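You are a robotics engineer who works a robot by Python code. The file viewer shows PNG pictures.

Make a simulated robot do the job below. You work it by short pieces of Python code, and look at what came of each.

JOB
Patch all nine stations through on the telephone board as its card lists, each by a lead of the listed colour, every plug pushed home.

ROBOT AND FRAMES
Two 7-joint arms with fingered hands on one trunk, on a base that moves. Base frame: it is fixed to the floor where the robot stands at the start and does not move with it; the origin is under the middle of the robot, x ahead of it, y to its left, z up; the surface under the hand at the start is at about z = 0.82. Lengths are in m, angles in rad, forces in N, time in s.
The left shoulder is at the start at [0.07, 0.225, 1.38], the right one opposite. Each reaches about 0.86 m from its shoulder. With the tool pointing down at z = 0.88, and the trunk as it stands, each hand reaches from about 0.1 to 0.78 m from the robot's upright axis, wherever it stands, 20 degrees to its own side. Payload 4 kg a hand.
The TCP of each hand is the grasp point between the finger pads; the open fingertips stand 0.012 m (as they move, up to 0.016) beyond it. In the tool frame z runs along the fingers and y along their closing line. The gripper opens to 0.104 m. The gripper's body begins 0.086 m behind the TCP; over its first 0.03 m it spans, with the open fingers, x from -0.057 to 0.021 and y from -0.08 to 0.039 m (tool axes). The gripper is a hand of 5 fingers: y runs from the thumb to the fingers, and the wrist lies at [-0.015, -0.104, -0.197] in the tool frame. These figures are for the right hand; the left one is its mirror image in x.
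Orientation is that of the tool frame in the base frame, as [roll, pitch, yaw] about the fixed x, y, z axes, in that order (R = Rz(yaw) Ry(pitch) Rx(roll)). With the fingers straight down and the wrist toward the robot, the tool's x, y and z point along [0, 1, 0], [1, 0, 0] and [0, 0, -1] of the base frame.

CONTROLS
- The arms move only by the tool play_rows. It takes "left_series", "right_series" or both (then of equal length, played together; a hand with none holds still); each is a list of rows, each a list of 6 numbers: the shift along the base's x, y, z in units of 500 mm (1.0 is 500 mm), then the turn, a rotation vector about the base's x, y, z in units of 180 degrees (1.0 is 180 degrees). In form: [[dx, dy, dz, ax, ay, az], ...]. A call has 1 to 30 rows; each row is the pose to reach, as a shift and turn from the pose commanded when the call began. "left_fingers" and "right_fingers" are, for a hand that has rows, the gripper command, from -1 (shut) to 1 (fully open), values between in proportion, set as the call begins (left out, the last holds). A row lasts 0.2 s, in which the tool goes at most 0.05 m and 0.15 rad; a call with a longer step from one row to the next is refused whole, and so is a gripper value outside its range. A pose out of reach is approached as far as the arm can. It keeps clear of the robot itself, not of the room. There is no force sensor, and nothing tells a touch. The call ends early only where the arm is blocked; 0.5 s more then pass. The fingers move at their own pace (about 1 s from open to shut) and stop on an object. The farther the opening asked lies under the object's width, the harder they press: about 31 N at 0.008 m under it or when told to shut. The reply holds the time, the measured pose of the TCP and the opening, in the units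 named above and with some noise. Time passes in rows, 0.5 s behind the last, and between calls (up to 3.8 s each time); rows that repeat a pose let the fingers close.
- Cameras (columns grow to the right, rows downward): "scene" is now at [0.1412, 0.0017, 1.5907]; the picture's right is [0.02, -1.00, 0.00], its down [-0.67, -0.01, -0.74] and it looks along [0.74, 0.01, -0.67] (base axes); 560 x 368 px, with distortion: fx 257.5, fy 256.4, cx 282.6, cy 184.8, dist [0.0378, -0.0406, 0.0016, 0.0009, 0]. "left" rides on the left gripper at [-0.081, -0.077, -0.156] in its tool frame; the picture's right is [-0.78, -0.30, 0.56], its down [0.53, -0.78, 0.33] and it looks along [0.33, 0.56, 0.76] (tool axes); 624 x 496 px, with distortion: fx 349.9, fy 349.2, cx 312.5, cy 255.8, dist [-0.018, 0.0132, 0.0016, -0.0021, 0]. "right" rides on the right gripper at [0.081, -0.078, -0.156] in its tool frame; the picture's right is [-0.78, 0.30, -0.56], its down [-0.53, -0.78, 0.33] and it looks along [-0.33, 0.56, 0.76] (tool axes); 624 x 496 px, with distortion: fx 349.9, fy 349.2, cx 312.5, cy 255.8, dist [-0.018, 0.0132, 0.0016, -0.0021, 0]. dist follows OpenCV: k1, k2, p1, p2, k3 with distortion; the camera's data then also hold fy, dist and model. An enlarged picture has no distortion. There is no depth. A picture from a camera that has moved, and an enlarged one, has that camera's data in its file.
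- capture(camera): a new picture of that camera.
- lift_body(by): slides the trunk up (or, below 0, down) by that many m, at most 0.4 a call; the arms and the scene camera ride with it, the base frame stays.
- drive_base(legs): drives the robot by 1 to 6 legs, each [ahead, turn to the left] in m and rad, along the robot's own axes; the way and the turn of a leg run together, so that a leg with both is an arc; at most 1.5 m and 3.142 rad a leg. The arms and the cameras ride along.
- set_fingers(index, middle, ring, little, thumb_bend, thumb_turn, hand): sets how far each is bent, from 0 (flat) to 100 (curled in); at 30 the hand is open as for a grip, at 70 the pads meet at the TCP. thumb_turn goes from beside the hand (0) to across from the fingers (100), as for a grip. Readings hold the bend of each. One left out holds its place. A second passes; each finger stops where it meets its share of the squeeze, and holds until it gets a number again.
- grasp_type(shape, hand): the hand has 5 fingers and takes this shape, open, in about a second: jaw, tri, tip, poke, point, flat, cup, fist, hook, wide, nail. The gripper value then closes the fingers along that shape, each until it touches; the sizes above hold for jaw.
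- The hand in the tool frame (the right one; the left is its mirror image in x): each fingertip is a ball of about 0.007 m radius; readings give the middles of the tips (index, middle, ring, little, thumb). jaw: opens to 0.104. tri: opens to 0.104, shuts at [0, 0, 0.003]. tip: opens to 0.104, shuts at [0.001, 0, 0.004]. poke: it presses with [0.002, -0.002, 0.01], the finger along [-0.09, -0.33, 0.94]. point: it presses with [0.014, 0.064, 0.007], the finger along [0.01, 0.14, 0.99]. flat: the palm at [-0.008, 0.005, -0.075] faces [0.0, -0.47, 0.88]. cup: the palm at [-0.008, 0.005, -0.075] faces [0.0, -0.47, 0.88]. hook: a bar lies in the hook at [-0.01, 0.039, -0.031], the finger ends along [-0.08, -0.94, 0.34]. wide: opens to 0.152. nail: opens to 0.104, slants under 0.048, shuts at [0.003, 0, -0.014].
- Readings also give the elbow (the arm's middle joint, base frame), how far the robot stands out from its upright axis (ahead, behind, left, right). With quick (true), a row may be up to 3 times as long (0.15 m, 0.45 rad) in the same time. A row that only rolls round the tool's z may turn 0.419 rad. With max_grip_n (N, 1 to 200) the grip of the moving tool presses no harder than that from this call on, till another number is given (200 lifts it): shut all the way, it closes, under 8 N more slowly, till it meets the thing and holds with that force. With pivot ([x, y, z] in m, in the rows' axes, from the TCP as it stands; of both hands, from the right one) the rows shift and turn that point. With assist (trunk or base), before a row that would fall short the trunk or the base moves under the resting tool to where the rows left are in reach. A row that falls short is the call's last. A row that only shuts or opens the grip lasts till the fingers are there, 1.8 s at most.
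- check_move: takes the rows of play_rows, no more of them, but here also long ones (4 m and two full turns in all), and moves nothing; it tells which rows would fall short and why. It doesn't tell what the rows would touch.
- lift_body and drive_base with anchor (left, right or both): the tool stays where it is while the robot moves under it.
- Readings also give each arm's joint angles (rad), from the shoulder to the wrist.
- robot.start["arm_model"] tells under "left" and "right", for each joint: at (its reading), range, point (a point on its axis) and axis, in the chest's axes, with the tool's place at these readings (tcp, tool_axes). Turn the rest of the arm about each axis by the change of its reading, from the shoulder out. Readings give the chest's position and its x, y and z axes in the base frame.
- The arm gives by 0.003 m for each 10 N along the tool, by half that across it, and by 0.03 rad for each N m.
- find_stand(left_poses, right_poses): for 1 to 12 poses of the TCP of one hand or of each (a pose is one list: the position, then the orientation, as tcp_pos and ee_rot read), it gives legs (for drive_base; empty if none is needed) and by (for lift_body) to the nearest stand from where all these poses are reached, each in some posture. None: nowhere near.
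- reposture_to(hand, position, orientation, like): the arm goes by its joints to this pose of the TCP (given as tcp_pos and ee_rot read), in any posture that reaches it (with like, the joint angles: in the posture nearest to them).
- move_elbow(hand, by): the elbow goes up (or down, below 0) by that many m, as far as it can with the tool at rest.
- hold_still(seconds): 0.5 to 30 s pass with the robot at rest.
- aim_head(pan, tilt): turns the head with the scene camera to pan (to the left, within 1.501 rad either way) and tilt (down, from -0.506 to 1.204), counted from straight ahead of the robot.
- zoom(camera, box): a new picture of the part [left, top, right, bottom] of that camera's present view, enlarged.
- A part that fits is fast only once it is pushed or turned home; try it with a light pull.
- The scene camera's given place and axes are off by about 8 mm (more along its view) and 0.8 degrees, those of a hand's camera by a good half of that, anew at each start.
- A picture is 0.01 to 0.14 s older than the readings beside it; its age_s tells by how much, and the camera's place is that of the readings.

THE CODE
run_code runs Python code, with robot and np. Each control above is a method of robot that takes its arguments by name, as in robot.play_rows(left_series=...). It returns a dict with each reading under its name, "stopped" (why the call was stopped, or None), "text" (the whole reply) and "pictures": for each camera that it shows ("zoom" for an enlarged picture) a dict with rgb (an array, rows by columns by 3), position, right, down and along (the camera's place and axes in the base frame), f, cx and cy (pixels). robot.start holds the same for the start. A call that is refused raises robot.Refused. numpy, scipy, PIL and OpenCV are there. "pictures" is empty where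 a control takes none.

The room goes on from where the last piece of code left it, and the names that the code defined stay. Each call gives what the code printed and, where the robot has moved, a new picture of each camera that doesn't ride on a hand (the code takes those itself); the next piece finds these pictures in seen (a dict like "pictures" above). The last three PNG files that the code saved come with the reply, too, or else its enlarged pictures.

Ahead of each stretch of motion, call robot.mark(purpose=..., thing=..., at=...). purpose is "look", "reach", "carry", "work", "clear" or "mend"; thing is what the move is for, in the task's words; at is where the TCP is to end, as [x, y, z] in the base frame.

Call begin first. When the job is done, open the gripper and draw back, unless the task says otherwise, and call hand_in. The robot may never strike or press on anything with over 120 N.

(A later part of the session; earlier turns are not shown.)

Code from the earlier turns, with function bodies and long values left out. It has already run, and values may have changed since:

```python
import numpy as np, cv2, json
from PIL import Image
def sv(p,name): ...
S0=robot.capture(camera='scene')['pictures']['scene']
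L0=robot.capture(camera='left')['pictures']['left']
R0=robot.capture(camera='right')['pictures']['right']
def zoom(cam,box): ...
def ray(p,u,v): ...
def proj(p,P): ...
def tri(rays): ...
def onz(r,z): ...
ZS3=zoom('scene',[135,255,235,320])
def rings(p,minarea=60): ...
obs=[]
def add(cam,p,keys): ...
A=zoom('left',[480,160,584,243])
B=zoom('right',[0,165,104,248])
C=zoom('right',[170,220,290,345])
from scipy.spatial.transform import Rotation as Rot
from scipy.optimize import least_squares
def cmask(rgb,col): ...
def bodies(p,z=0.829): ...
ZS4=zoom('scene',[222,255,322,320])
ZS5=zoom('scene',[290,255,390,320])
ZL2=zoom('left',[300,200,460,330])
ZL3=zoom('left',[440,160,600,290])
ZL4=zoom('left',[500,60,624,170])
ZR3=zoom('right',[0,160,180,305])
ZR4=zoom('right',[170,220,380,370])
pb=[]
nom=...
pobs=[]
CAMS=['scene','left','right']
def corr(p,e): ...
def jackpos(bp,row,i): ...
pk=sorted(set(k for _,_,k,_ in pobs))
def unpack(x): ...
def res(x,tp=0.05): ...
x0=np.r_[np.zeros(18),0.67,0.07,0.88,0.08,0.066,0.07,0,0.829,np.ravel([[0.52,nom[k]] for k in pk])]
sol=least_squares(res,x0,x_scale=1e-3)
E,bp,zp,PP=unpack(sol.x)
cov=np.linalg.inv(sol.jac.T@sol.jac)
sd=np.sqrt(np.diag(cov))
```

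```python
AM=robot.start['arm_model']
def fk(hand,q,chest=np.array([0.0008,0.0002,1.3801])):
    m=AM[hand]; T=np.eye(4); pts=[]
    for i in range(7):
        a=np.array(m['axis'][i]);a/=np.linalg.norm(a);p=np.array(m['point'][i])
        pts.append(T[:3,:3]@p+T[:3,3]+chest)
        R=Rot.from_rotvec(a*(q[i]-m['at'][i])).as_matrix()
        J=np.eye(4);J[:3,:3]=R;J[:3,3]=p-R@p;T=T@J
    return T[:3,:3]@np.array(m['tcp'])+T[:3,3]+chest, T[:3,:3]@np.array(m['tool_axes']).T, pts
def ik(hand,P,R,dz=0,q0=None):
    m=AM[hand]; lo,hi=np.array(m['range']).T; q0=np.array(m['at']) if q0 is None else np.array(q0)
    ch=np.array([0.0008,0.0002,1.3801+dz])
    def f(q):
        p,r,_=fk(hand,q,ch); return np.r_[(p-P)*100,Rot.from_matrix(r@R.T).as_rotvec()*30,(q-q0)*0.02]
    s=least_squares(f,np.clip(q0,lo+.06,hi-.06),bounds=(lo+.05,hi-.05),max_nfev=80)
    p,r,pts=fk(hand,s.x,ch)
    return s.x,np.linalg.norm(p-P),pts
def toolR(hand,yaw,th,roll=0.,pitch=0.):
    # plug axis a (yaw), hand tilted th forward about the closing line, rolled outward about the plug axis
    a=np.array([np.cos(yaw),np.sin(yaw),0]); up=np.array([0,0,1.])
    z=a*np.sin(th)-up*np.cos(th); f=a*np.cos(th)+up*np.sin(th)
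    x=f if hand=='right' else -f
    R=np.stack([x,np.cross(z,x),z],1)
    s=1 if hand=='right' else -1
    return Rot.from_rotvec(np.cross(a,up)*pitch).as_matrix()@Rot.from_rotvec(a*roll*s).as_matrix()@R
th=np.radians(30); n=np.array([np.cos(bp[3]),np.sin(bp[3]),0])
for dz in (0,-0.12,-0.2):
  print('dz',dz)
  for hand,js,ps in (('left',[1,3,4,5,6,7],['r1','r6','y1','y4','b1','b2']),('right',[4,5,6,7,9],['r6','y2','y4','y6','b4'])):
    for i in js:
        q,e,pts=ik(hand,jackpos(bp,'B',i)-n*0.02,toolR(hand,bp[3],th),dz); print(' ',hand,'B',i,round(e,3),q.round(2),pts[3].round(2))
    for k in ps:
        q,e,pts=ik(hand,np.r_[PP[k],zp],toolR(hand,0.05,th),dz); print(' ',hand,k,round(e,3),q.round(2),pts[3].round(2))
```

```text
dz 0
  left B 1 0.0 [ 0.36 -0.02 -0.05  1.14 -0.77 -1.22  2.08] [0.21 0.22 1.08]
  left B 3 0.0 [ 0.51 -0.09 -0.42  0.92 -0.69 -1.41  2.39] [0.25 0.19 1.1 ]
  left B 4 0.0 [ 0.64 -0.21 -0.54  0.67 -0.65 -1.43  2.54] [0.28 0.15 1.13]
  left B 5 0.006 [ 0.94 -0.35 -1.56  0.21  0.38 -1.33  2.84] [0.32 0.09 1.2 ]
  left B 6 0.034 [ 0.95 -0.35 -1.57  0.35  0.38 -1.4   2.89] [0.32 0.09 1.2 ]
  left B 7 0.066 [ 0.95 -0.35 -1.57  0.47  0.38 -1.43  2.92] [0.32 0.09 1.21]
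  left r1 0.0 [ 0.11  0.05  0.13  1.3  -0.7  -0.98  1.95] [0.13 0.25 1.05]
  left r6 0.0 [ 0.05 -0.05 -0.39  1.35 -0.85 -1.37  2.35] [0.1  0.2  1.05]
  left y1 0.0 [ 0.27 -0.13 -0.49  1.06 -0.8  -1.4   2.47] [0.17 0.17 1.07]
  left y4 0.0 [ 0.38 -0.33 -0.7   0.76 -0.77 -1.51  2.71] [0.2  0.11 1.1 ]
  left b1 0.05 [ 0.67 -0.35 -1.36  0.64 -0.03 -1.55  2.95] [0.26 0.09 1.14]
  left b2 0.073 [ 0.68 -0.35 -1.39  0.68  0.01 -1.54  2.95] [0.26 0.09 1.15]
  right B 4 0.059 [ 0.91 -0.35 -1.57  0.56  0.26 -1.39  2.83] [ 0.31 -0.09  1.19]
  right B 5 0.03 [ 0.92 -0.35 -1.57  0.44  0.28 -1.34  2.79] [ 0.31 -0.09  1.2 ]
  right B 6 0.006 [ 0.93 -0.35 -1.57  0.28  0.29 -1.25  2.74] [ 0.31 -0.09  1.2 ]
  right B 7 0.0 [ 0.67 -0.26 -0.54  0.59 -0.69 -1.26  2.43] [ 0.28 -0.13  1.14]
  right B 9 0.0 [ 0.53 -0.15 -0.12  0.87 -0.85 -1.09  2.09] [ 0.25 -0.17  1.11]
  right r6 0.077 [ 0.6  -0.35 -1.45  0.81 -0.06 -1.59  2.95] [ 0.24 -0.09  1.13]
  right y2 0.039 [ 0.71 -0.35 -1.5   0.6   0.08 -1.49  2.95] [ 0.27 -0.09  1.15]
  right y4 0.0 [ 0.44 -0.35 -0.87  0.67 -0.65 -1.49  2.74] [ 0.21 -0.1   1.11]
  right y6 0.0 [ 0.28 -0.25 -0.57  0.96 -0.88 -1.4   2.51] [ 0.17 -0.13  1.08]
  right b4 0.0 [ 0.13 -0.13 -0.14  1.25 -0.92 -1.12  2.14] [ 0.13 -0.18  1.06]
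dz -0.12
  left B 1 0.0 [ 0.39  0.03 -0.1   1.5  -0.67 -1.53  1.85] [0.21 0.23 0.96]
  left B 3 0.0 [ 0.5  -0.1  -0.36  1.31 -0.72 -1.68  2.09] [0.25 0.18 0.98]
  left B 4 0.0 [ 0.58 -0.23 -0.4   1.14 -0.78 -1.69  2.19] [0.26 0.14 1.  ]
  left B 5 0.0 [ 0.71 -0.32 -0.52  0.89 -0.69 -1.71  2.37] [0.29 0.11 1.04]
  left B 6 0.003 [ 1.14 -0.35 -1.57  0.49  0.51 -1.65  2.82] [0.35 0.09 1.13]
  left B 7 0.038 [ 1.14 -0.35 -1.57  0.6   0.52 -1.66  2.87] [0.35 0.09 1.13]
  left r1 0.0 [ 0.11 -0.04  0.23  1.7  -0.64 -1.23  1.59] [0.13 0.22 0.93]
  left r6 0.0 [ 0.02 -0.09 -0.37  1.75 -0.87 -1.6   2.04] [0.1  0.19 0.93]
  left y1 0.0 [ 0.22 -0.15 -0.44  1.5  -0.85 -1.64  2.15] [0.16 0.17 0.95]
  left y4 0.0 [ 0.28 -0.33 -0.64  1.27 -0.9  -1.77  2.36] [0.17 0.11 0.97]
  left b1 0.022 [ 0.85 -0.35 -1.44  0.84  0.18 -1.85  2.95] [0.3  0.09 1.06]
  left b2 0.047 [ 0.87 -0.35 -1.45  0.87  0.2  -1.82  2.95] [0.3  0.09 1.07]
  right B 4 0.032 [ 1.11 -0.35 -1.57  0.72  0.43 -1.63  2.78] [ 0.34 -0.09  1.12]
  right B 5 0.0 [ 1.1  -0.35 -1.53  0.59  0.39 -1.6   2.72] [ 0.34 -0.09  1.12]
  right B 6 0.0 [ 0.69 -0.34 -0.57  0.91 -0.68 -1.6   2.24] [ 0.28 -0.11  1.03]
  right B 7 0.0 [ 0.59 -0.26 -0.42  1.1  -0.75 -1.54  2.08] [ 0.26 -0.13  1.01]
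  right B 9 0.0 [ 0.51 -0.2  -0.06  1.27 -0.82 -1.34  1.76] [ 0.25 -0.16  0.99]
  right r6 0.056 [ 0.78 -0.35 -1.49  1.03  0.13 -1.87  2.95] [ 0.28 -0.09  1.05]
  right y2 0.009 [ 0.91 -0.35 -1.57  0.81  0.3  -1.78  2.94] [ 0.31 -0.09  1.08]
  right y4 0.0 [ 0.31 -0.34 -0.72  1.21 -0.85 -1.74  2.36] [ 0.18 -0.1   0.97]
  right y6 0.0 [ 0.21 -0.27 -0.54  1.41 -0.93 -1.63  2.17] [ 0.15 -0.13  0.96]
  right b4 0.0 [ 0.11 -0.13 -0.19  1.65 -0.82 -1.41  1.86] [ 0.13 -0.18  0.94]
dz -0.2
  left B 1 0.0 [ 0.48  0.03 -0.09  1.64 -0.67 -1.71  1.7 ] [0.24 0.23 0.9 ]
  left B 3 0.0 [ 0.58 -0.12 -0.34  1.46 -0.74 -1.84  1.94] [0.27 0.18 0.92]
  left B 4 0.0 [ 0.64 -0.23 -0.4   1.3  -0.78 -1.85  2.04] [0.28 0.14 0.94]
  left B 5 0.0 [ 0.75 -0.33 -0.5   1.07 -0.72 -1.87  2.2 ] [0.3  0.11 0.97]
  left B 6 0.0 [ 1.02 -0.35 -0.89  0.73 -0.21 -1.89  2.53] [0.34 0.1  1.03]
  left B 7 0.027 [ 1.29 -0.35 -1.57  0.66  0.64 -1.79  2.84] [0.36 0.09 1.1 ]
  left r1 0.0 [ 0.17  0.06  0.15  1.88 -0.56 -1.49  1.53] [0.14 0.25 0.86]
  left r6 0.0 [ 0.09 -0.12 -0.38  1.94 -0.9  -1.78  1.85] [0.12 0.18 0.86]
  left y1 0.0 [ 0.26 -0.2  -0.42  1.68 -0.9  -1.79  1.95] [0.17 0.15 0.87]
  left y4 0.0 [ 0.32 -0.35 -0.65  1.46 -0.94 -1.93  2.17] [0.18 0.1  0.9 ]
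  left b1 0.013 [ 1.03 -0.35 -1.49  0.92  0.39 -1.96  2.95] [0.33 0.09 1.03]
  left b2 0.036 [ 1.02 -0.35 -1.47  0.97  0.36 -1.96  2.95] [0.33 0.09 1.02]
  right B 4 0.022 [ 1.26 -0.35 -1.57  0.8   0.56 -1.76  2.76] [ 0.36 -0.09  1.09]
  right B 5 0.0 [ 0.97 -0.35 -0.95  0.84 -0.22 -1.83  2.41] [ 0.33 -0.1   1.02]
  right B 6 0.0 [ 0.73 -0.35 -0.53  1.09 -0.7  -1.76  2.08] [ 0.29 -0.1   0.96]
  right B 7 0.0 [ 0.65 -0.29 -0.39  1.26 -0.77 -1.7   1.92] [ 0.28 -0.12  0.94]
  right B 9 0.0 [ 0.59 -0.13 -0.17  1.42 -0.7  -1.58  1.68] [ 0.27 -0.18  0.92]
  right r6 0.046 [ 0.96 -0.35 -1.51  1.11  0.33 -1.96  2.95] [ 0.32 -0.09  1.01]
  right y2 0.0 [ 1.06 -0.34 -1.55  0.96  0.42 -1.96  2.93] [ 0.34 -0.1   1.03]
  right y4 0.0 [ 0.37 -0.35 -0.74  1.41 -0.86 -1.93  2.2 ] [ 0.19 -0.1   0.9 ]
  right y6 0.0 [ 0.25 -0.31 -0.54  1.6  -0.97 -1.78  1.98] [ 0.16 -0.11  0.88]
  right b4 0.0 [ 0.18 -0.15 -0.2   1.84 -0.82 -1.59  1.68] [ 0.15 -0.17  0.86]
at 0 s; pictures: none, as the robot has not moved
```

```python
for dz in (0,-0.12):
  for hand,row,i in (('left','T',7),('left','B',9),('right','T',3),('right','B',1),('left','T',6),('right','T',5)):
    print(dz,hand,row,i,[round(ik(hand,jackpos(bp,row,i)-n*0.02,toolR(hand,bp[3],th,np.radians(ro)),dz)[1],3) for ro in (0,20,45,70,90)])
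for hand,k in (('left','b1'),('right','r6')):
  for dz in (-0.08,-0.16):
    for ro,dy in ((0,0),(8,0),(0,.2),(8,.2),(12,.3)):
        s=1 if hand=='right' else -1
        q,e,_=ik(hand,np.r_[PP[k],zp],toolR(hand,0.03+s*dy,th,np.radians(ro)),dz); print(hand,k,dz,ro,dy,round(e,3),q.round(2))
ZC=zoom('scene',[115,245,400,368]); sv(ZC,'c.png')
Sc=corr(ZC,E['scene'])
for uv in ((100,340),(300,319),(555,291),(88,45),(5,320),(490,5),(555,90)): print(uv,onz(ray(Sc,*uv),zp-0.008))
pts=[(243,142),(238,190),(232,240),(228,268),(233,279),(243,281),(256,270),(265,245),(267,200),(269,142)]
Pw=np.array([onz(ray(Sc,*uv),zp-0.005) for uv in pts]); print(Pw,np.linalg.norm(np.diff(Pw,axis=0),axis=1).sum())
pts=[(176,182),(175,240),(175,290),(180,320),(193,329),(208,320),(212,290),(208,240),(204,176)]
Pw=np.array([onz(ray(Sc,*uv),zp-0.005) for uv in pts]); print(Pw,np.linalg.norm(np.diff(Pw,axis=0),axis=1).sum())
```

```text
0 left T 7 [np.float64(0.044), np.float64(0.007), np.float64(0.0), np.float64(0.0), np.float64(0.0)]
0 left B 9 [np.float64(0.138), np.float64(0.104), np.float64(0.065), np.float64(0.039), np.float64(0.039)]
0 right T 3 [np.float64(0.073), np.float64(0.038), np.float64(0.0), np.float64(0.0), np.float64(0.0)]
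0 right B 1 [np.float64(0.165), np.float64(0.133), np.float64(0.097), np.float64(0.073), np.float64(0.07)]
0 left T 6 [np.float64(0.01), np.float64(0.0), np.float64(0.0), np.float64(0.0), np.float64(0.0)]
0 right T 5 [np.float64(0.007), np.float64(0.0), np.float64(0.0), np.float64(0.0), np.float64(0.0)]
-0.12 left T 7 [np.float64(0.026), np.float64(0.0), np.float64(0.0), np.float64(0.0), np.float64(0.0)]
-0.12 left B 9 [np.float64(0.113), np.float64(0.077), np.float64(0.033), np.float64(0.0), np.float64(0.0)]
-0.12 right T 3 [np.float64(0.059), np.float64(0.023), np.float64(0.0), np.float64(0.0), np.float64(0.0)]
-0.12 right B 1 [np.float64(0.144), np.float64(0.11), np.float64(0.068), np.float64(0.032), np.float64(0.018)]
-0.12 left T 6 [np.float64(0.0), np.float64(0.0), np.float64(0.0), np.float64(0.0), np.float64(0.0)]
-0.12 right T 5 [np.float64(0.0), np.float64(0.0), np.float64(0.0), np.float64(0.0), np.float64(0.0)]
left b1 -0.08 0 0 0.027 [ 0.79 -0.35 -1.45  0.77  0.13 -1.74  2.95]
left b1 -0.08 8 0 0.013 [ 0.76 -0.35 -1.33  0.77  0.06 -1.67  2.95]
left b1 -0.08 0 0.2 0.009 [ 0.82 -0.35 -1.57  0.77  0.17 -1.66  2.88]
left b1 -0.08 8 0.2 0.0 [ 0.64 -0.35 -1.15  0.83 -0.23 -1.6   2.71]
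left b1 -0.08 12 0.3 0.0 [ 0.45 -0.35 -0.85  0.99 -0.51 -1.48  2.46]
left b1 -0.16 0 0 0.014 [ 0.93 -0.35 -1.47  0.9   0.27 -1.93  2.95]
left b1 -0.16 8 0 0.0 [ 0.86 -0.35 -1.32  0.92  0.15 -1.88  2.93]
left b1 -0.16 0 0.2 0.0 [ 0.77 -0.35 -1.25  0.97 -0.13 -1.87  2.66]
left b1 -0.16 8 0.2 0.0 [ 0.59 -0.35 -0.98  1.1  -0.39 -1.8   2.51]
left b1 -0.16 12 0.3 0.0 [ 0.47 -0.35 -0.83  1.23 -0.51 -1.69  2.32]
right r6 -0.08 0 0 0.063 [ 0.71 -0.35 -1.47  0.96  0.05 -1.79  2.95]
right r6 -0.08 8 0 0.048 [ 0.67 -0.35 -1.38  0.96  0.01 -1.72  2.95]
right r6 -0.08 0 0.2 0.045 [ 0.74 -0.35 -1.57  0.95  0.08 -1.71  2.89]
right r6 -0.08 8 0.2 0.03 [ 0.77 -0.35 -1.57  0.94  0.17 -1.63  2.95]
right r6 -0.08 12 0.3 0.014 [ 0.78 -0.35 -1.57  0.93  0.19 -1.55  2.89]
right r6 -0.16 0 0 0.053 [ 0.85 -0.35 -1.48  1.09  0.19 -1.96  2.95]
right r6 -0.16 8 0 0.04 [ 0.8  -0.35 -1.38  1.1   0.14 -1.91  2.95]
right r6 -0.16 0 0.2 0.036 [ 0.89 -0.35 -1.57  1.1   0.22 -1.89  2.88]
right r6 -0.16 8 0.2 0.021 [ 0.92 -0.35 -1.57  1.1   0.32 -1.81  2.95]
right r6 -0.16 12 0.3 0.005 [ 0.93 -0.35 -1.57  1.09  0.34 -1.74  2.9 ]
(100, 340) [0.2664 0.2734 0.8141]
(300, 319) [0.2908 0.0334 0.8141]
(555, 291) [ 0.3255 -0.294   0.8141]
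(88, 45) [0.6946 0.4436 0.8141]
(5, 320) [0.2842 0.3968 0.8141]
(490, 5) [ 0.8078 -0.315   0.8141]
(555, 90) [ 0.6192 -0.3854  0.8141]
[[0.5154 0.1352 0.8171]
 [0.4429 0.1324 0.8171]
 [0.377  0.1309 0.8171]
 [0.3437 0.131  0.8171]
 [0.3314 0.1225 0.8171]
 [0.3294 0.1092 0.8171]
 [0.342  0.0939 0.8171]
 [0.3716 0.0853 0.8171]
 [0.4297 0.0887 0.8171]
 [0.5161 0.0946 0.8171]] 0.39555311107330154
[[0.4526 0.2251 0.8171]
 [0.3757 0.2083 0.8171]
 [0.3182 0.1946 0.8171]
 [0.287  0.181  0.8171]
 [0.2783 0.1631 0.8171]
 [0.2875 0.1466 0.8171]
 [0.3189 0.1474 0.8171]
 [0.3764 0.1635 0.8171]
 [0.462  0.1857 0.8171]] 0.39025429340091505
at 0 s; pictures: c.png
```

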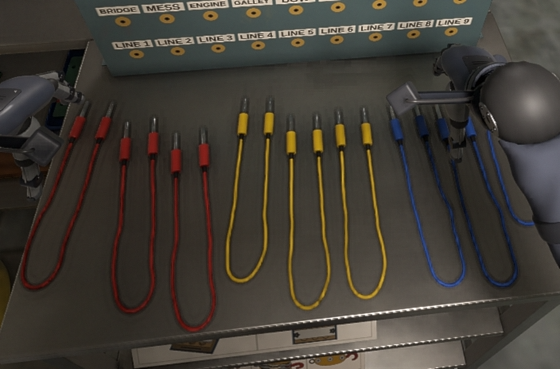

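```python
robot.mark(purpose='reach',thing='plug of a yellow lead',at=[0.529,-0.058,0.825])
r=robot.lift_body(by=-0.10); print(r['text'])
r=robot.grasp_type(shape='tip',hand='right'); print(r['text'])
ST=r
S1=robot.capture(camera='scene')['pictures']['scene']
L1=robot.capture(camera='left')['pictures']['left']
R1=robot.capture(camera='right')['pictures']['right']
sv(L1,'a.png'); sv(R1,'b.png')
for p in (S1,L1,R1): print(p['position'],p['along'])
```

```text
time_s: 1.8
left_tcp_pos: [0.434, 0.3346, 0.8825]
left_ee_rot: [3.141, 0.0, 1.57]
left_grip_width: 0.1036
left_shape: jaw
left_bend: [30.0, 30.0, 30.0, 30.0, 30.0, 97.0]
left_fingertips: [[-0.0053, 0.0575, 0.0026], [0.0101, 0.0598, 0.0038], [0.0282, 0.06, 0.0004], [0.0432, 0.0569, -0.0188], [0.0002, -0.0596, 0.0014]]
left_joint angles: [-0.216, 0.721, -0.002, 2.103, 0.489, -1.152, 0.377]
left_elbow: [0.0362, 0.444, 1.0376]
right_tcp_pos: [0.4852, -0.1538, 0.8813]
right_ee_rot: [-3.141, -0.001, 1.572]
right_grip_width: 0.1037
right_shape: jaw
right_bend: [30.0, 30.0, 30.0, 30.0, 30.0, 97.0]
right_fingertips: [[0.0052, 0.0587, 0.0032], [-0.0106, 0.0594, 0.0035], [-0.0279, 0.0588, 0.0], [-0.0433, 0.0569, -0.019], [-0.0005, -0.0597, 0.0018]]
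right_joint angles: [0.096, 0.222, -0.353, 2.018, -0.005, -1.428, 0.414]
right_elbow: [0.1189, -0.2906, 0.9589]
trunk travel left (down, up): [-0.775, 0.165]
robot x, y, heading: [0.0013, 0.0037, 0.002]
stands out: [0.561, 0.27, 0.52, 0.356]
chest position: [-0.0007, -0.0014, 1.2822]
chest axes: [[1.0, 0.0, 0.0001], [0.0, 1.0, 0.0], [-0.0001, 0.0, 1.0]]
head pan, tilt: [0.017, 0.74]
time_s: 2.7
left_tcp_pos: [0.4334, 0.3365, 0.8803]
left_ee_rot: [3.141, 0.0, 1.57]
left_grip_width: 0.1036
left_shape: jaw
left_bend: [30.0, 30.0, 30.0, 30.0, 30.0, 97.0]
left_fingertips: [[-0.0053, 0.0575, 0.0026], [0.0101, 0.0598, 0.0038], [0.0282, 0.06, 0.0004], [0.0432, 0.0569, -0.0188], [0.0002, -0.0596, 0.0014]]
left_joint angles: [-0.22, 0.721, -0.002, 2.103, 0.487, -1.15, 0.375]
left_elbow: [0.0362, 0.444, 1.0376]
right_tcp_pos: [0.4842, -0.153, 0.8807]
right_ee_rot: [-3.141, -0.001, 1.572]
right_grip_width: 0.0976
right_shape: tip
right_bend: [31.0, 90.0, 92.0, 92.0, 30.0, 97.0]
right_fingertips: [[0.0008, 0.0574, 0.0019], [-0.0091, -0.0029, -0.0433], [-0.0258, -0.0081, -0.051], [-0.0374, -0.0095, -0.0543], [-0.0005, -0.0597, 0.0018]]
right_joint angles: [0.094, 0.222, -0.353, 2.018, -0.005, -1.428, 0.415]
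right_elbow: [0.1195, -0.2923, 0.9603]
trunk travel left (down, up): [-0.775, 0.165]
robot x, y, heading: [0.0013, 0.0037, 0.002]
stands out: [0.552, 0.27, 0.52, 0.356]
chest position: [-0.0004, -0.0014, 1.2822]
chest axes: [[1.0, 0.0, -0.0001], [0.0, 1.0, -0.0001], [0.0001, 0.0001, 1.0]]
head pan, tilt: [0.017, 0.74]
[0.1411 0.0017 1.4931] [ 0.7385  0.0126 -0.6741]
[0.3543 0.2546 1.0388] [ 0.5561  0.3333 -0.7614]
[ 0.4058 -0.0716  1.036 ] [ 0.5552 -0.3351 -0.7612]
at 3 s; pictures: scene, a.png, b.png
```

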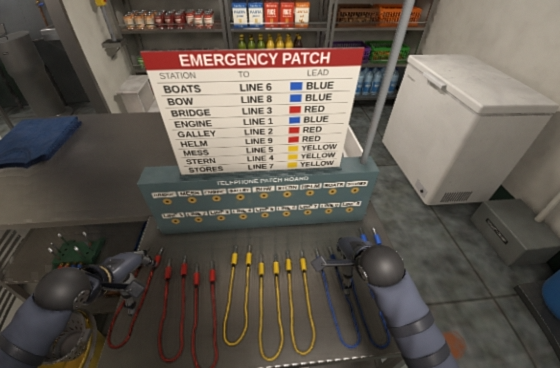

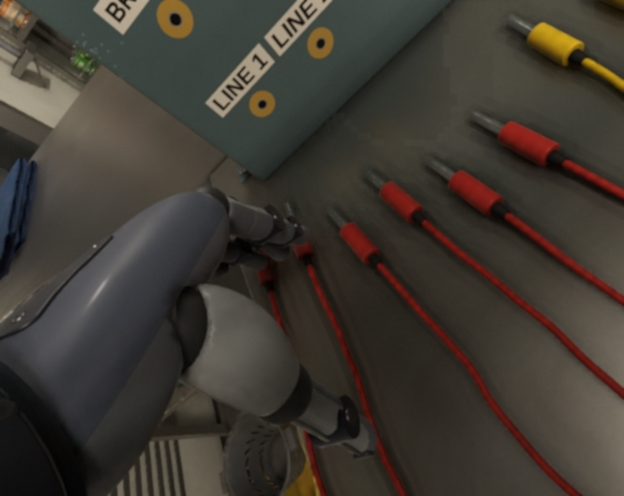

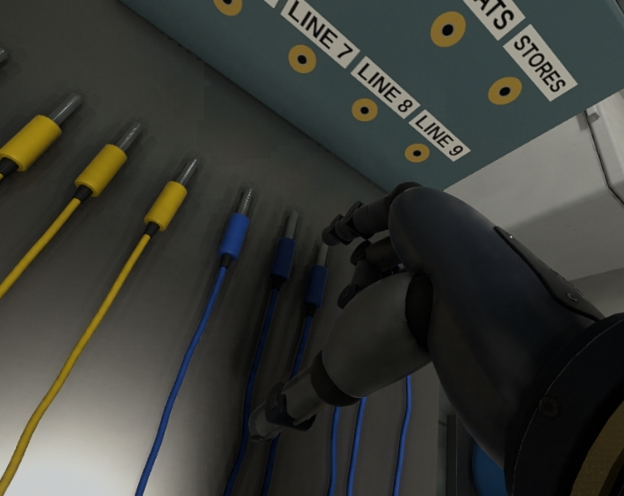

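```python
from scipy.ndimage import map_coordinates, gaussian_filter
from scipy.spatial import ConvexHull
SZ={'scene':(560,368),'left':(624,496),'right':(624,496)}
def zoom_at(cam,full,Ps,margin=0.012,maxz=6):
    q=corr(full,E[cam]); Ps=np.atleast_2d(Ps); uv=proj(q,Ps)
    d=((Ps-q['position'])@q['along']).min(); mg=margin*q['f']/d
    W,H=SZ[cam]; lo=uv.min(0)-mg; hi=uv.max(0)+mg; c=(lo+hi)/2
    w=max(hi[0]-lo[0],(hi[1]-lo[1])*W/H,W/maxz); w=min(w,W); h=w*H/W
    x=np.clip(c[0]-w/2,0,W-w); y=np.clip(c[1]-h/2,0,H-h)
    return zoom(cam,[x,y,x+w,y+h])
def inview(cam,full,P,mg=12):
    q=corr(full,E[cam]); d=P-q['position']
    if d@q['along']<0.05 or np.linalg.norm(d)>1.9*(d@q['along']): return False
    u,v=proj(q,P)[0]; W,H=SZ[cam]; return mg<u<W-mg and mg<v<H-mg
JK=[(r_,i) for r_ in 'TB' for i in range(1,10)]
def ring_obs(cam,full,keys=None,tol=0.008):
    out=[]
    for k in (keys or JK):
        P=jackpos(bp,*k)
        if not inview(cam,full,P): continue
        z=zoom_at(cam,full,P,0.02); q=corr(z,E[cam]); uv=proj(q,P)[0]; d=(P-q['position'])@q['along']
        rs=[r_ for r_ in rings(z) if np.linalg.norm(r_['hole']-uv)*d/z['f']<tol]
        if rs: out.append((z,k,rs[0]['hole']))
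    return out
def basis(a):
    u=np.cross(a,[0,0,1.]); u/=np.linalg.norm(u); return u,np.cross(u,a)
def axis(yaw,pit): return np.array([np.cos(yaw)*np.cos(pit),np.sin(yaw)*np.cos(pit),np.sin(pit)])
ANG=np.linspace(0,2*np.pi,72,endpoint=False)
def pproj(q,P):
    P=P-q['position']; z=P@q['along']
    return np.stack([q['cx']+q['f']*(P@q['right'])/z,q['cy']+q['f']*(P@q['down'])/z],-1)
def hull(q,C,a,prof):
    u,v=basis(a); ring=np.outer(np.cos(ANG),u)+np.outer(np.sin(ANG),v)
    uv=pproj(q,np.concatenate([C+a*s+ring*r_ for s,r_ in prof]))
    return ConvexHull(uv),uv
def sdist(h,pts): return (pts@h.equations[:,:2].T+h.equations[:,2]).max(1)
def bodyprof(D):
    rb,L,f=D['rb'],D['Lb']/2,D['fil']
    return [(sg*(L-f*(1-np.sin(t))),rb-f*(1-np.cos(t))) for sg in(-1,1) for t in (0,np.pi/4,np.pi/2)]
def pinprof(D):
    L=D['Lb']/2; return [(L,D['rp']),(L+D['Lp']-D['cl'],D['rp']),(L+D['Lp'],D['rt'])]
def relprof(D):
    L=D['Lb']/2; return [(-L,0.005),(-L-0.01,0.003)]
def samples(h,uv,step=4):
    V=uv[h.vertices]; V=np.r_[V,V[:1]]; seg=np.diff(V,axis=0); l=np.linalg.norm(seg,axis=1); cs=np.r_[0,np.cumsum(l)]
    t=np.arange(0,cs[-1],step); i=np.clip(np.searchsorted(cs,t,'right')-1,0,len(l)-1)
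    d=seg[i]/np.maximum(l[i],1e-9)[:,None]; P=V[i]+d*(t-cs[i])[:,None]
    return P,np.stack([d[:,1],-d[:,0]],1)
def csig(rgb,col):
    im=rgb.astype(np.float32); r,g,b=im[...,0],im[...,1],im[...,2]
    return gaussian_filter({'red':r-(g+b)/2,'yellow':(r+g)/2-b,'blue':b-r}[col],0.8)
def edges(sig,P,N,w,thr):
    t=np.arange(-w,w+.01,0.5); X=P[:,None]+N[:,None]*t[None,:,None]
    ok=(X[...,0].min(1)>1)&(X[...,1].min(1)>1)&(X[...,0].max(1)<sig.shape[1]-2)&(X[...,1].max(1)<sig.shape[0]-2)
    pr=map_coordinates(sig,[X[...,1],X[...,0]],order=1); g=-np.gradient(pr,axis=1)*2
    j=g.argmax(1); gm=g.max(1); ok&=(gm>thr)&(j>1)&(j<len(t)-2)
    wg=np.clip(g-0.5*gm[:,None],0,None)*(np.abs(np.arange(len(t))[None]-j[:,None])<=5)
    tt=(wg*t).sum(1)/np.maximum(wg.sum(1),1e-6)
    return (P+N*tt[:,None])[ok]
def body_edges(q,sig,C,a,D,w):
    h,uv=hull(q,C,a,bodyprof(D)); P,N=samples(h,uv)
    cam=q['position']; keep=np.ones(len(P),bool)
    if (cam-C)@a< -D['Lb']/2: keep&=sdist(hull(q,C,a,relprof(D))[0],P)>4
    if (cam-C)@a> D['Lb']/2: keep&=sdist(hull(q,C,a,pinprof(D))[0],P)>4
    return edges(sig,P[keep],N[keep],w,2.0)
def overlay(q,C,a,D,pts=None,gain=1.6):
    im=np.clip(q['rgb'].astype(float)*gain,0,255).astype(np.uint8).copy()
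    for pf in (bodyprof(D),pinprof(D)):
        h,uv=hull(q,C,a,pf); P,N=samples(h,uv,7)
        for x,y in P: cv2.circle(im,(int(round(x*16)),int(round(y*16))),12,(0,255,0),-1,cv2.LINE_AA,4)
    if pts is not None:
        for x,y in pts: cv2.circle(im,(int(round(x*16)),int(round(y*16))),8,(255,0,255),-1,cv2.LINE_AA,4)
    return im
D=dict(rb=0.0075,Lb=0.033,fil=0.001,rp=0.0034,Lp=0.025,cl=0.003,rt=0.0015)
views=[]
def addview(cam,full,ro): views.append(dict(cam=cam,full=full,rings=ro,plugs=[])); return views[-1]
for cam,full in (('scene',S0),('left',L0),('right',R0)):
    v=addview(cam,full,[(p,k,uv) for c,p,k,uv in obs if c==cam]); v['plugs']=[(p,k,uv) for c,p,k,uv in pobs if c==cam]
for cam,full in (('scene',S1),('left',L1),('right',R1)):
    v=addview(cam,full,ring_obs(cam,full)); print(cam,[k for _,k,_ in v['rings']])
COL={'r':'red','y':'yellow','b':'blue'}
PP['b3']=np.array([0.541,-0.181])
def plug_zoom(cam,full,k,yaw=0):
    C=np.r_[PP[k],zp]; a=axis(yaw,0); return zoom_at(cam,full,[C-a*0.025,C+a*0.043],0.012)
pz=[]
for vi,cam,full,ks in ((3,'scene',S1,['r3','r4','r5','r6','y1','y2','y3','y4','y5','y6']),(4,'left',L1,['r3','r4','r5','r6','y1']),(5,'right',R1,['y5','y6','b1','b2'])):
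    for k in ks:
        z=plug_zoom(cam,full,k); q=corr(z,E[cam]); sig=csig(z['rgb'],COL[k[0]]); x=np.r_[PP[k],0.]
        for w in (30,12,5):
            ep=body_edges(q,sig,np.r_[x[:2],zp],axis(x[2],0),D,w)
            s=least_squares(lambda x:sdist(hull(q,np.r_[x[:2],zp],axis(x[2],0),bodyprof({**D,'rb':x[3],'Lb':x[4]}))[0],ep),np.r_[x[:3],D['rb'],D['Lb']],x_scale=[1e-3,1e-3,.03,1e-3,1e-3],loss='soft_l1'); x=s.x
        print(cam,k,x,len(ep),np.std(s.fun).round(2)); pz.append((vi,z,k,ep,x))
        if k in('y6','r5') and cam!='scene': Image.fromarray(overlay(q,np.r_[x[:2],zp],axis(x[2],0),{**D,'rb':x[3],'Lb':x[4]},ep)).save(cam+'.png')
```

```text
scene [('T', 1), ('T', 2), ('T', 3), ('T', 4), ('T', 5), ('T', 6), ('T', 7), ('T', 8), ('T', 9), ('B', 1), ('B', 2), ('B', 3), ('B', 4), ('B', 5), ('B', 6), ('B', 7), ('B', 8), ('B', 9)]
left [('B', 1), ('B', 2)]
right [('T', 8), ('T', 9), ('B', 7), ('B', 8), ('B', 9)]
scene r3 [0.4977 0.3137 0.2332 0.0067 0.0333] 46 0.22
scene r4 [0.507  0.2729 0.2252 0.0067 0.0334] 45 0.18
scene r5 [0.4806 0.2314 0.228  0.0067 0.0332] 47 0.15
scene r6 [0.4723 0.1869 0.2285 0.0067 0.0698] 44 0.1
scene y1 [0.5419 0.1393 0.0438 0.0067 0.0335] 42 0.11
scene y2 [0.5438 0.0979 0.0409 0.0067 0.0335] 41 0.12
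scene y3 [0.5127 0.0598 0.0883 0.0066 0.0337] 43 0.2
scene y4 [0.5164 0.0185 0.0824 0.0067 0.0334] 43 0.13
scene y5 [ 0.5258 -0.0164  0.0683  0.0067  0.0336] 43 0.14
scene y6 [ 0.5288 -0.058   0.0707  0.0067  0.0336] 43 0.15
left r3 [0.4986 0.3134 0.2298 0.007  0.0331] 131 0.24
left r4 [0.5082 0.2725 0.2299 0.0071 0.0331] 135 0.25
left r5 [0.4815 0.2306 0.2292 0.007  0.0331] 143 0.33
left r6 [0.4911 0.1897 0.2385 0.007  0.0331] 66 0.78
left y1 [0.5435 0.1375 0.0466 0.0072 0.0328] 63 0.51
right y5 [ 0.5255 -0.0172  0.0736  0.007   0.033 ] 75 0.3
right y6 [ 0.5285 -0.059   0.0722  0.007   0.033 ] 80 0.23
right b1 [ 0.5368 -0.1075  0.1675  0.0069  0.0331] 41 0.37
right b2 [ 0.5438 -0.1486  0.172   0.0069  0.0329] 82 0.25
at 15 s; pictures: left.png, right.png
```

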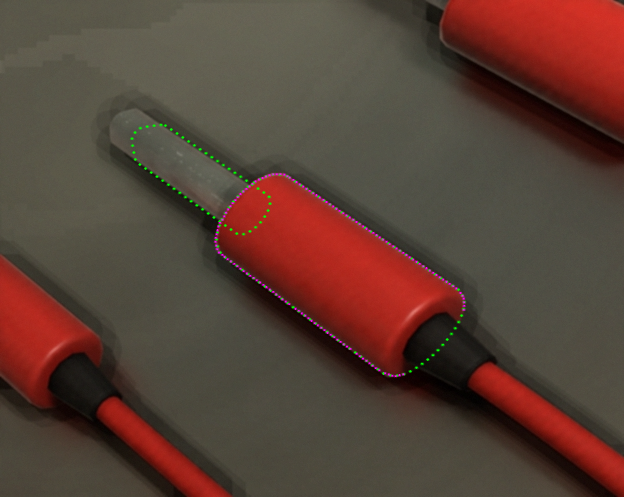

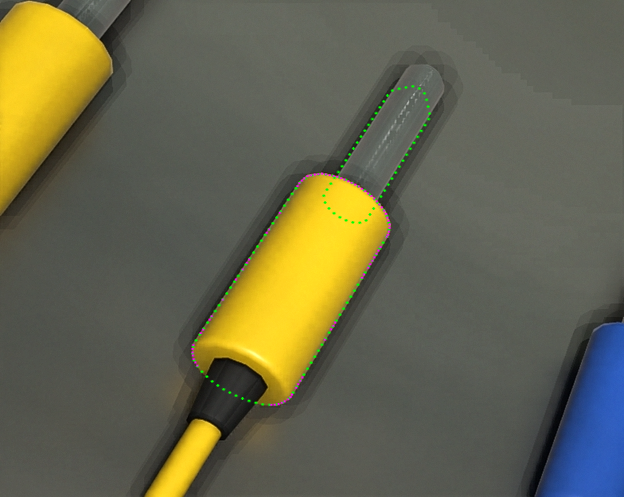

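```python
D.update(rb=0.007,Lb=0.0333,Lp=0.030,rp=0.0032,cl=0.003,rt=0.0015)
PY={k:0.0 for k in PP}
for vi,z,k,ep,x in pz:
    if vi==3 or k not in PY or PY[k]==0: PY[k]=x[2]
PY.update(r1=0.2,r2=0.2,b3=0.1,b4=0.1)
def fit_lying(q,col,x,z=None,ws=(25,10,4),Dd=None):
    z=zp if z is None else z; sig=csig(q['rgb'],col); x=np.array(x,float); Dd=Dd or D
    for w in ws:
        ep=body_edges(q,sig,np.r_[x[:2],z],axis(x[2],0),Dd,w)
        s=least_squares(lambda x:sdist(hull(q,np.r_[x[:2],z],axis(x[2],0),bodyprof(Dd))[0],ep),x,x_scale=[1e-3,1e-3,.03],loss='cauchy',f_scale=max(1,w/5)); x=s.x
    return x,ep[np.abs(s.fun)<2.5],np.median(np.abs(s.fun))
for v in views: v['sil']=[]
for vi,z,k,ep,x in pz:
    v=views[vi]; xx,ep,e=fit_lying(corr(z,E[v['cam']]),COL[k[0]],np.r_[PP[k],PY[k]]); v['sil'].append((z,k,ep))
for vi in (0,1,2):
    v=views[vi]
    for z,k,uv in v['plugs']:
        xx,ep,e=fit_lying(corr(z,E[v['cam']]),COL[k[0]],np.r_[PP[k],PY[k]],ws=(10,5,3)); v['sil'].append((z,k,ep))
        if k in('r1','r2','b4'): PY[k]=xx[2]
def bundle(fix_tilt=0.002):
    global E,bp,zp
    ks=sorted(set(k for v in views for _,k,_ in v['sil'])); nv=len(views)
    x0=np.r_[np.ravel([E[c] for c in CAMS]),bp,zp,D['rb'],D['Lb'],np.zeros(3),np.ravel([v.get('e',np.zeros(6)) for v in views]),np.ravel([np.r_[PP[k],PY[k]] for k in ks])]
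    o=31+6*nv
    def vres(x,j):
        v=views[j]; ci=CAMS.index(v['cam']); e=x[6*ci:6*ci+6]+x[31+6*j:37+6*j]; r=[]
        for p,k,uv in v['rings']: r+=list((pproj(corr(p,e),jackpos(x[18:25],*k))-uv)/0.35)
        pf=bodyprof({**D,'rb':x[26],'Lb':x[27]})
        for p,k,ep in v['sil']:
            y=x[o+3*ks.index(k):][:3]
            r+=list((sdist(hull(corr(p,e),np.r_[y[:2],x[25]],axis(y[2],0),pf)[0],ep[::3])-x[28+ci])/1.5)
        r+=list(x[31+6*j:34+6*j]/0.0008)+list(x[34+6*j:37+6*j]/0.0008)
        return np.array(r)
    def pri(x): return np.r_[x[0:3]/.006,x[3:6]/.01,x[6:9]/.003,x[9:12]/.006,x[12:15]/.003,x[15:18]/.006,x[24]/fix_tilt,x[28:31]/0.5]
    def f(x): return np.concatenate([vres(x,j) for j in range(nv)]+[pri(x)])
    def jac(x):
        B=[]
        for j,v in enumerate(views):
            r0=vres(x,j); J=np.zeros((len(r0),len(x))); ci=CAMS.index(v['cam'])
            idx=list(range(18,28))+[28+ci]+list(range(31+6*j,37+6*j))+[o+3*ks.index(k)+t for k in set(k for _,k,_ in v['sil']) for t in range(3)]
            for i in idx:
                xx=x.copy();xx[i]+=1e-6;J[:,i]=(vres(xx,j)-r0)/1e-6
            J[:-6,6*ci:6*ci+6]=J[:-6,31+6*j:37+6*j]; B.append(J)
        B.append(np.stack([pri(np.eye(len(x))[i]) for i in range(len(x))],1)); return np.vstack(B)
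    s=least_squares(f,x0,jac,x_scale='jac',loss='soft_l1',max_nfev=12); x=s.x
    sd=np.sqrt(np.diag(np.linalg.inv(s.jac.T@s.jac)))
    E={c:x[6*i:6*i+6] for i,c in enumerate(CAMS)}; bp=x[18:25]; zp=x[25]; D.update(rb=x[26],Lb=x[27])
    for j,v in enumerate(views): v['e']=x[31+6*j:37+6*j]
    for i,k in enumerate(ks): PP[k]=x[o+3*i:][:2].copy(); PY[k]=x[o+3*i+2]
    print('cost',round(s.cost,1),len(s.fun)); print(E); print(sd[:18]); print('bp',bp,'zp',round(zp,4),'rb,Lb',x[26:28]*1000,'bias',x[28:31]); print('sd',sd[18:28])
    print('view rms',[float(np.sqrt(np.mean(vres(x,j)**2)).round(2)) for j in range(nv)])
import time; t=time.time(); bundle(); print(time.time()-t)
for v in views: print(v['cam'],v['e'])
for k in PP: print(k,PP[k],round(PY[k],3))
```

```text
cost 106.6 1230
{'scene': array([-0.0015,  0.0028,  0.007 , -0.0074,  0.0114, -0.0062]), 'left': array([-0.0014,  0.0009,  0.0048, -0.0025, -0.0044, -0.0007]), 'right': array([ 0.0042,  0.0026, -0.0037,  0.0031, -0.0017, -0.0001])}
[0.0032 0.0034 0.0051 0.0033 0.0032 0.0029 0.0027 0.0027 0.0045 0.0033 0.0028 0.0034 0.0034 0.0029 0.0041 0.0035 0.0023 0.0035]
bp [ 0.663   0.057   0.8764  0.11    0.0666  0.0861 -0.0055] zp 0.8224 rb,Lb [ 6.9593 33.0386] bias [-0.5096 -0.1566 -0.6234]
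sd [0.0043 0.0032 0.0045 0.0042 0.0005 0.0007 0.0037 0.0047 0.0001 0.0003]
view rms [0.25, 0.31, 0.51, 0.26, 0.55, 0.93]
13.251401424407959
scene [ 0.     -0.0001 -0.0004  0.0001  0.     -0.0001]
left [-0.0002  0.     -0.0007  0.0003 -0.0002  0.0003]
right [ 0.0002  0.0001 -0.0004 -0.0001  0.0004  0.0006]
scene [-0.      0.0001  0.0006 -0.0001 -0.      0.0002]
left [ 0.0002  0.0001  0.0009 -0.0006  0.      0.0015]
right [-0.0005 -0.0007  0.0005  0.001  -0.0018 -0.0021]
b1 [ 0.5368 -0.1062] 0.17
b2 [ 0.544  -0.1471] 0.175
b4 [ 0.5456 -0.2217] 0.138
r1 [0.5313 0.3995] -0.005
r2 [0.5311 0.3578] -0.007
r3 [0.4978 0.3133] 0.23
r4 [0.5073 0.2728] 0.23
r5 [0.4808 0.2312] 0.229
r6 [0.4902 0.1906] 0.229
y1 [0.5419 0.139 ] 0.043
y2 [0.5438 0.0977] 0.042
y3 [0.5129 0.0598] 0.091
y4 [0.5165 0.0185] 0.086
y5 [ 0.5253 -0.0164] 0.076
y6 [ 0.5285 -0.058 ] 0.075
b3 [ 0.541 -0.181] 0.1
at 15 s; pictures: none, as the robot has not moved
```

```python
class GN: pass
def gn(f,x0,jac,it=6,c=2.0):
    x=x0.copy()
    for i in range(it):
        r=f(x);J=jac(x);w=1/np.sqrt(1+(r/c)**2)
        H=J.T@(J*w[:,None]); dx=-np.linalg.solve(H+1e-6*np.eye(len(x)),J.T@(w*r)); x=x+dx
        if np.abs(dx/np.sqrt(np.diag(np.linalg.inv(H+1e-6*np.eye(len(x)))))).max()<0.02: break
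    s=GN(); s.x=x; s.fun=f(x); s.jac=J*np.sqrt(w)[:,None]; s.cost=0.5*s.fun@s.fun; return s
import inspect
_ls=least_squares
def bundle2(**kw):
    global least_squares
    least_squares=lambda f,x0,jac,**k: gn(f,x0,jac)
    try: bundle(**kw)
    finally: least_squares=_ls
t=time.time(); bundle2(); print(time.time()-t)
for v in views: print(v['cam'],v['e'])
for k in PP: print(k,PP[k],round(PY[k],3))
```

```text
cost 57.8 1230
{'scene': array([-0.0021,  0.002 ,  0.0116, -0.011 ,  0.0117, -0.006 ]), 'left': array([-0.0002,  0.0002,  0.0033, -0.0022, -0.003 ,  0.0002]), 'right': array([ 0.0032,  0.0016, -0.0053,  0.0008, -0.0027, -0.0012])}
[0.0024 0.0025 0.0033 0.0019 0.0029 0.0026 0.0022 0.0022 0.0023 0.0027 0.0021 0.003  0.0022 0.0021 0.0024 0.0026 0.0017 0.003 ]
bp [0.6589 0.0568 0.8791 0.1093 0.0659 0.0849 0.0004] zp 0.8264 rb,Lb [ 6.8548 32.6018] bias [-0.4634 -0.156  -0.5247]
sd [0.0028 0.0024 0.0027 0.0038 0.0004 0.0005 0.0017 0.0028 0.     0.0002]
view rms [0.18, 0.21, 0.18, 0.22, 0.49, 0.26]
12.322114944458008
scene [-0.0001  0.0001  0.      0.      0.0002 -0.0002]
left [-0.0001 -0.     -0.0004 -0.0002  0.0001  0.    ]
right [ 0.0006  0.0007 -0.0004 -0.0004 -0.0001  0.0004]
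scene [ 0.0001 -0.0001  0.0001 -0.0001 -0.0001  0.0002]
left [ 0.0001  0.      0.0006  0.0002 -0.0001 -0.    ]
right [-0.0003 -0.0005  0.0001  0.0004  0.     -0.0004]
b1 [ 0.534  -0.1045] 0.169
b2 [ 0.5409 -0.1449] 0.172
b4 [ 0.5423 -0.2189] 0.14
r1 [0.5284 0.3955] -0.007
r2 [0.5282 0.3543] -0.009
r3 [0.4952 0.3103] 0.228
r4 [0.5045 0.2703] 0.23
r5 [0.4784 0.2293] 0.228
r6 [0.4877 0.1892] 0.228
y1 [0.5388 0.1381] 0.042
y2 [0.5407 0.0971] 0.041
y3 [0.5101 0.0597] 0.091
y4 [0.5136 0.0187] 0.086
y5 [ 0.5229 -0.0158] 0.073
y6 [ 0.5259 -0.0569] 0.072
b3 [ 0.541 -0.181] 0.1
at 15 s; pictures: none, as the robot has not moved
```

```python
from scipy.spatial.transform import Slerp
from scipy.interpolate import PchipInterpolator
def rpy(e): return Rot.from_euler('xyz',e).as_matrix()
CMD={'right':[np.array([0.4848,-0.1533,0.8815]),rpy([np.pi,0,np.pi/2])],'left':[np.array([0.4340,0.3352,0.8815]),rpy([np.pi,0,np.pi/2])]}
def gval(w): return float(np.clip(2*w/0.104-1,-1,1))
def plan(hand,wps,v=0.04,om=0.135,nmin=1,ease=True):
    P0,R0_=CMD[hand]; Ps=[P0];Rs=[R0_]
    for p,r_ in wps: Ps.append(np.array(p,float)); Rs.append(Rs[-1] if r_ is None else r_)
    rv=np.array([Rot.from_matrix(r_@R0_.T).as_rotvec() for r_ in Rs]); Ps=np.array(Ps)
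    c=np.maximum(np.maximum(np.linalg.norm(np.diff(Ps,axis=0),axis=1)/v,np.linalg.norm(np.diff(rv,axis=0),axis=1)/om),1e-3)
    s=np.r_[0,np.cumsum(c)]; f=PchipInterpolator(s,np.c_[Ps-P0,rv])
    ss=np.linspace(0,s[-1],400); X=f(ss); dc=np.maximum(np.linalg.norm(np.diff(X[:,:3],axis=0),axis=1)/v,np.linalg.norm(np.diff(X[:,3:],axis=0),axis=1)/om)+1e-9
    cc=np.r_[0,np.cumsum(dc)]; N=max(int(np.ceil(cc[-1]+(1 if ease and cc[-1]>1.5 else 0))),nmin,1)
    st=np.ones(N)
    if ease and N>2: st[0]=0.6; st[-1]=0.4
    t=np.cumsum(st)/st.sum()*cc[-1]
    return f(np.interp(t,cc,ss))
def torows(X): return np.c_[X[:,:3]/0.5,X[:,3:]/np.pi].round(6).tolist()
def play(XX,fing=None,**kw):
    global ST
    N=max(len(x) for x in XX.values()); args={}
    for h,X in XX.items():
        X=np.r_[X,np.repeat(X[-1:],N-len(X),0)]; args[h+'_series']=torows(X)
    for h,g in (fing or {}).items(): args[h+'_fingers']=g
    r=robot.play_rows(**args,**kw); ST=r
    for h,X in XX.items():
        CMD[h]=[CMD[h][0]+X[-1,:3],Rot.from_rotvec(X[-1,3:]).as_matrix()@CMD[h][1]]
        dp=np.array(r[h+'_tcp_pos'])-CMD[h][0]; dr=Rot.from_matrix(rpy(r[h+'_ee_rot'])@CMD[h][1].T).as_rotvec()
        print(h,'rows',N,'tcp',r[h+'_tcp_pos'],'err mm',(dp*1000).round(1),'rot',dr.round(3),'w',r[h+'_grip_width'],'q',np.round(r[h+'_joint angles'],2))
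    if r['stopped']: print('STOPPED',r['stopped'])
    extra=[l for l in r['text'].split('\n') if ':' not in l[:32]]
    if extra: print(extra)
    return r
def go(hand,wps,fing=None,v=0.04,om=0.135,nmin=1,ease=True,**kw):
    return play({hand:plan(hand,wps,v,om,nmin,ease)},None if fing is None else {hand:fing},**kw)
def cap(cam): return robot.capture(camera=cam)['pictures'][cam]
TH=np.radians(30)
Pg=np.r_[PP['y6'],zp]; Rg=toolR('right',PY['y6'],TH)
X=plan('right',[(Pg+[-0.02,-0.045,0.075],Rot.from_rotvec(0.5*Rot.from_matrix(Rg@CMD['right'][1].T).as_rotvec()).as_matrix()@CMD['right'][1]),(Pg+[0,0,0.05],Rg)])
print(len(X)); print(robot.check_move(right_series=torows(X))['text'])
robot.mark(purpose='reach',thing='plug of a yellow lead',at=Pg.tolist())
r=play({'right':X},{'right':gval(0.03)}); print(r['text'])
R2=cap('right'); sv(R2,'a.png')
z=zoom('scene',[260,200,440,320]); sv(z,'b.png')
```

```text
13
every row is in reach
right fingertips at the last pose, as now bent (base frame): [[0.531, -0.115, 0.874], [0.494, -0.055, 0.912], [0.476, -0.053, 0.911], [0.463, -0.052, 0.911], [0.522, 0.003, 0.874]]
right rows 13 tcp [0.5243, -0.0558, 0.8773] err mm [-1.6  1.1  0.9] rot [ 0.     0.001 -0.004] w 0.0304 q [ 0.34 -0.1  -0.77  1.52 -0.67 -1.86  2.24]
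["right joints allow a turn about the tool's z of: [0.0, -3.491]"]
time_s: 20.4
left_tcp_pos: [0.4333, 0.3367, 0.8802]
left_ee_rot: [3.141, 0.0, 1.57]
left_grip_width: 0.1036
left_shape: jaw
left_bend: [30.0, 30.0, 30.0, 30.0, 30.0, 97.0]
left_fingertips: [[-0.0053, 0.0575, 0.0026], [0.0101, 0.0598, 0.0038], [0.0282, 0.06, 0.0004], [0.0432, 0.0569, -0.0188], [0.0002, -0.0596, 0.0014]]
left_joint angles: [-0.218, 0.723, 0.002, 2.108, 0.49, -1.155, 0.377]
left_elbow: [0.037, 0.4424, 1.0327]
right_tcp_pos: [0.5243, -0.0558, 0.8773]
right_ee_rot: [-3.141, -0.523, 0.068]
right_grip_width: 0.0304
right_shape: tip
right_bend: [58.0, 93.0, 95.0, 96.0, 58.0, 100.0]
right_fingertips: [[0.0001, 0.0226, 0.004], [-0.009, -0.0038, -0.047], [-0.0249, -0.0079, -0.055], [-0.0352, -0.0071, -0.0621], [-0.0006, -0.0226, 0.003]]
right_joint angles: [0.342, -0.103, -0.768, 1.525, -0.67, -1.864, 2.239]
right_elbow: [0.1964, -0.1781, 0.9778]
right joints allow a turn about the tool's z of: [0.0, -3.491]
trunk travel left (down, up): [-0.775, 0.165]
robot x, y, heading: [0.0013, 0.0037, 0.002]
stands out: [0.538, 0.27, 0.521, 0.308]
chest position: [-0.0002, -0.0011, 1.2804]
chest axes: [[1.0, 0.0, 0.0001], [0.0, 1.0, -0.0003], [-0.0001, 0.0003, 1.0]]
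head pan, tilt: [0.017, 0.74]
at 20 s; pictures: scene, a.png, b.png
```

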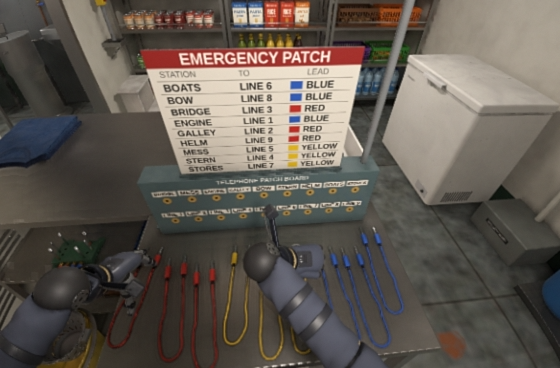

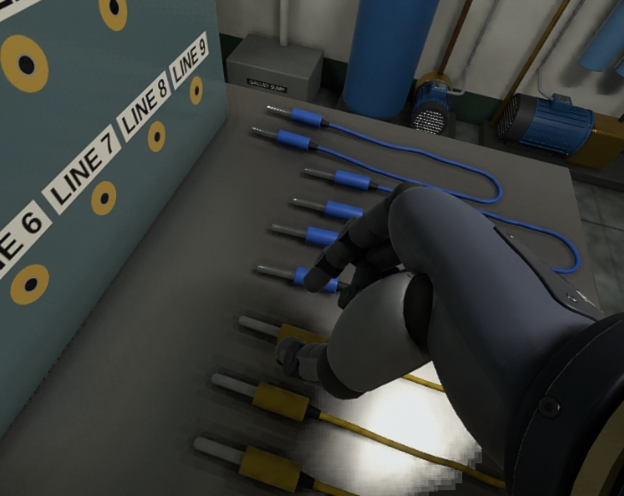

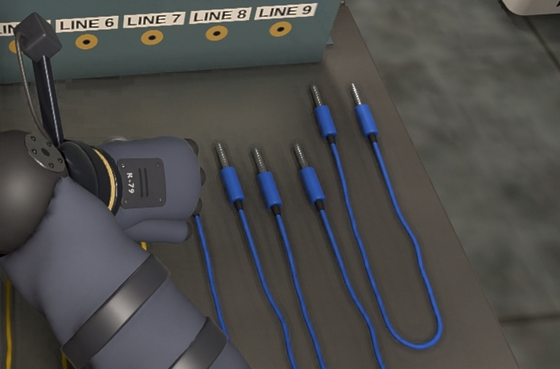

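```python
def add_sil(v,ks,ws=(25,10,4),minn=30):
    for k in ks:
        if not inview(v['cam'],v['full'],np.r_[PP[k],zp]): continue
        z=plug_zoom(v['cam'],v['full'],k,PY[k]); q=corr(z,E[v['cam']])
        xx,ep,e=fit_lying(q,COL[k[0]],np.r_[PP[k],PY[k]],ws=ws); print(k,xx,(1000*(xx[:2]-PP[k])).round(1),len(ep),round(e,2))
        if len(ep)>=minn and e<1.5: v['sil'].append((z,k,ep))
        if k in('b3','b5','b6') and v['cam']=='scene': PP[k]=xx[:2];PY[k]=xx[2]
S2=cap('scene'); z=zoom('scene',[320,215,400,290])
for b in bodies(corr(z,E['scene']),zp): print(b['col'],b['P'])
bb=[b for b in bodies(corr(z,E['scene']),zp) if b['col']=='blue']
PP['b5']=bb[-2]['P'][:2];PP['b6']=bb[-1]['P'][:2];PY['b5']=PY['b6']=0.05
PP['b3']=np.array([0.538,-0.178])
v=addview('scene',S2,ring_obs('scene',S2,[('T',1),('T',5),('T',9),('B',1),('B',9),('B',7)])); v['sil']=[]; add_sil(v,['b2','b3','b4','b5','b6'],ws=(12,6,3))
v=addview('right',R2,ring_obs('right',R2)); v['sil']=[]; print([k for _,k,_ in v['rings']]); add_sil(v,['y4','y5','b4','b5','b6'])
bundle2()
for v in views: print(v['cam'],v['e'])
def tips(hand,r=None):
    r=r or ST; return np.array(r[hand+'_fingertips'])
def drawballs(q,Pw,rad=0.007,gain=2.0):
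    im=np.clip(q['rgb'].astype(float)*gain,0,255).astype(np.uint8).copy()
    for P in Pw:
        uv=pproj(q,P); rr=rad*q['f']/((P-q['position'])@q['along'])
        cv2.circle(im,(int(uv[0]*16),int(uv[1]*16)),int(rr*16),(0,255,0),1,cv2.LINE_AA,4)
    return im
Tw=CMD['right'][0]+tips('right')[[0,4]]@CMD['right'][1].T
z=zoom_at('right',R2,Tw,0.02); q=corr(z,E['right']+views[-1]['e']); Image.fromarray(drawballs(q,Tw)).save('a.png')
```

```text
blue [ 0.5416 -0.1448  0.8264]
blue [ 0.5373 -0.1783  0.8264]
blue [ 0.543  -0.2189  0.8264]
blue [ 0.6138 -0.2467  0.8264]
blue [ 0.616  -0.2875  0.8264]
b2 [ 0.5408 -0.1452  0.1651] [-0.1 -0.3] 40 0.81
b3 [ 0.5363 -0.1787  0.1396] [-1.7 -0.7] 42 0.68
b4 [ 0.5421 -0.2192  0.1409] [-0.2 -0.3] 41 0.65
b5 [ 0.6125 -0.2468  0.0626] [-1.3 -0.2] 36 0.58
b6 [ 0.6149 -0.2877  0.0606] [-1.1 -0.2] 36 0.66
[('T', 7), ('B', 6), ('B', 7), ('B', 8), ('B', 9)]
y4 [0.513  0.0145 0.0825] [-0.5 -4.2] 144 0.58
y5 [ 0.5223 -0.0201  0.0704] [-0.6 -4.3] 140 0.21
b4 [ 0.5414 -0.2237  0.1338] [-0.9 -4.8] 84 0.09
b5 [ 0.6121 -0.2518  0.0544] [-0.4 -5. ] 74 0.07
b6 [ 0.6145 -0.2928  0.0516] [-0.4 -5.1] 70 0.08
cost 78.3 1502
{'scene': array([-0.0025,  0.0039,  0.0101, -0.0102,  0.0148, -0.003 ]), 'left': array([ 0.0006,  0.0007,  0.0025,  0.001 , -0.0021,  0.0033]), 'right': array([ 0.0032,  0.0037, -0.0065, -0.0015, -0.0011,  0.0019])}
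[0.0014 0.0016 0.0029 0.0013 0.0018 0.0017 0.0018 0.0016 0.002  0.0021 0.0014 0.0019 0.0009 0.001  0.0022 0.0009 0.0012 0.0021]
bp [ 0.6571  0.0549  0.8794  0.1051  0.0659  0.0849 -0.0001] zp 0.8264 rb,Lb [ 6.8961 32.5539] bias [-0.6    -0.3657 -0.6013]
sd [0.0014 0.001  0.0026 0.0023 0.0003 0.0004 0.001  0.0028 0.     0.0002]
view rms [0.19, 0.21, 0.22, 0.21, 0.5, 0.28, 0.28, 0.35]
scene [-0.0001  0.0002 -0.0001  0.      0.0002 -0.0003]
left [-0.0001  0.     -0.0004 -0.0002  0.0001  0.    ]
right [ 0.0005  0.0007 -0.0002 -0.0002 -0.0001  0.0007]
scene [ 0.0001 -0.0001  0.0001 -0.0001 -0.0001  0.0001]
left [ 0.0001  0.      0.0006  0.0002 -0.0001  0.    ]
right [-0.0003 -0.0005  0.0002  0.0006 -0.0001 -0.0001]
scene [-0.0001  0.      0.0002  0.      0.      0.0002]
right [-0.      0.     -0.0003 -0.0003  0.0003 -0.0005]
at 20 s; pictures: a.png
```

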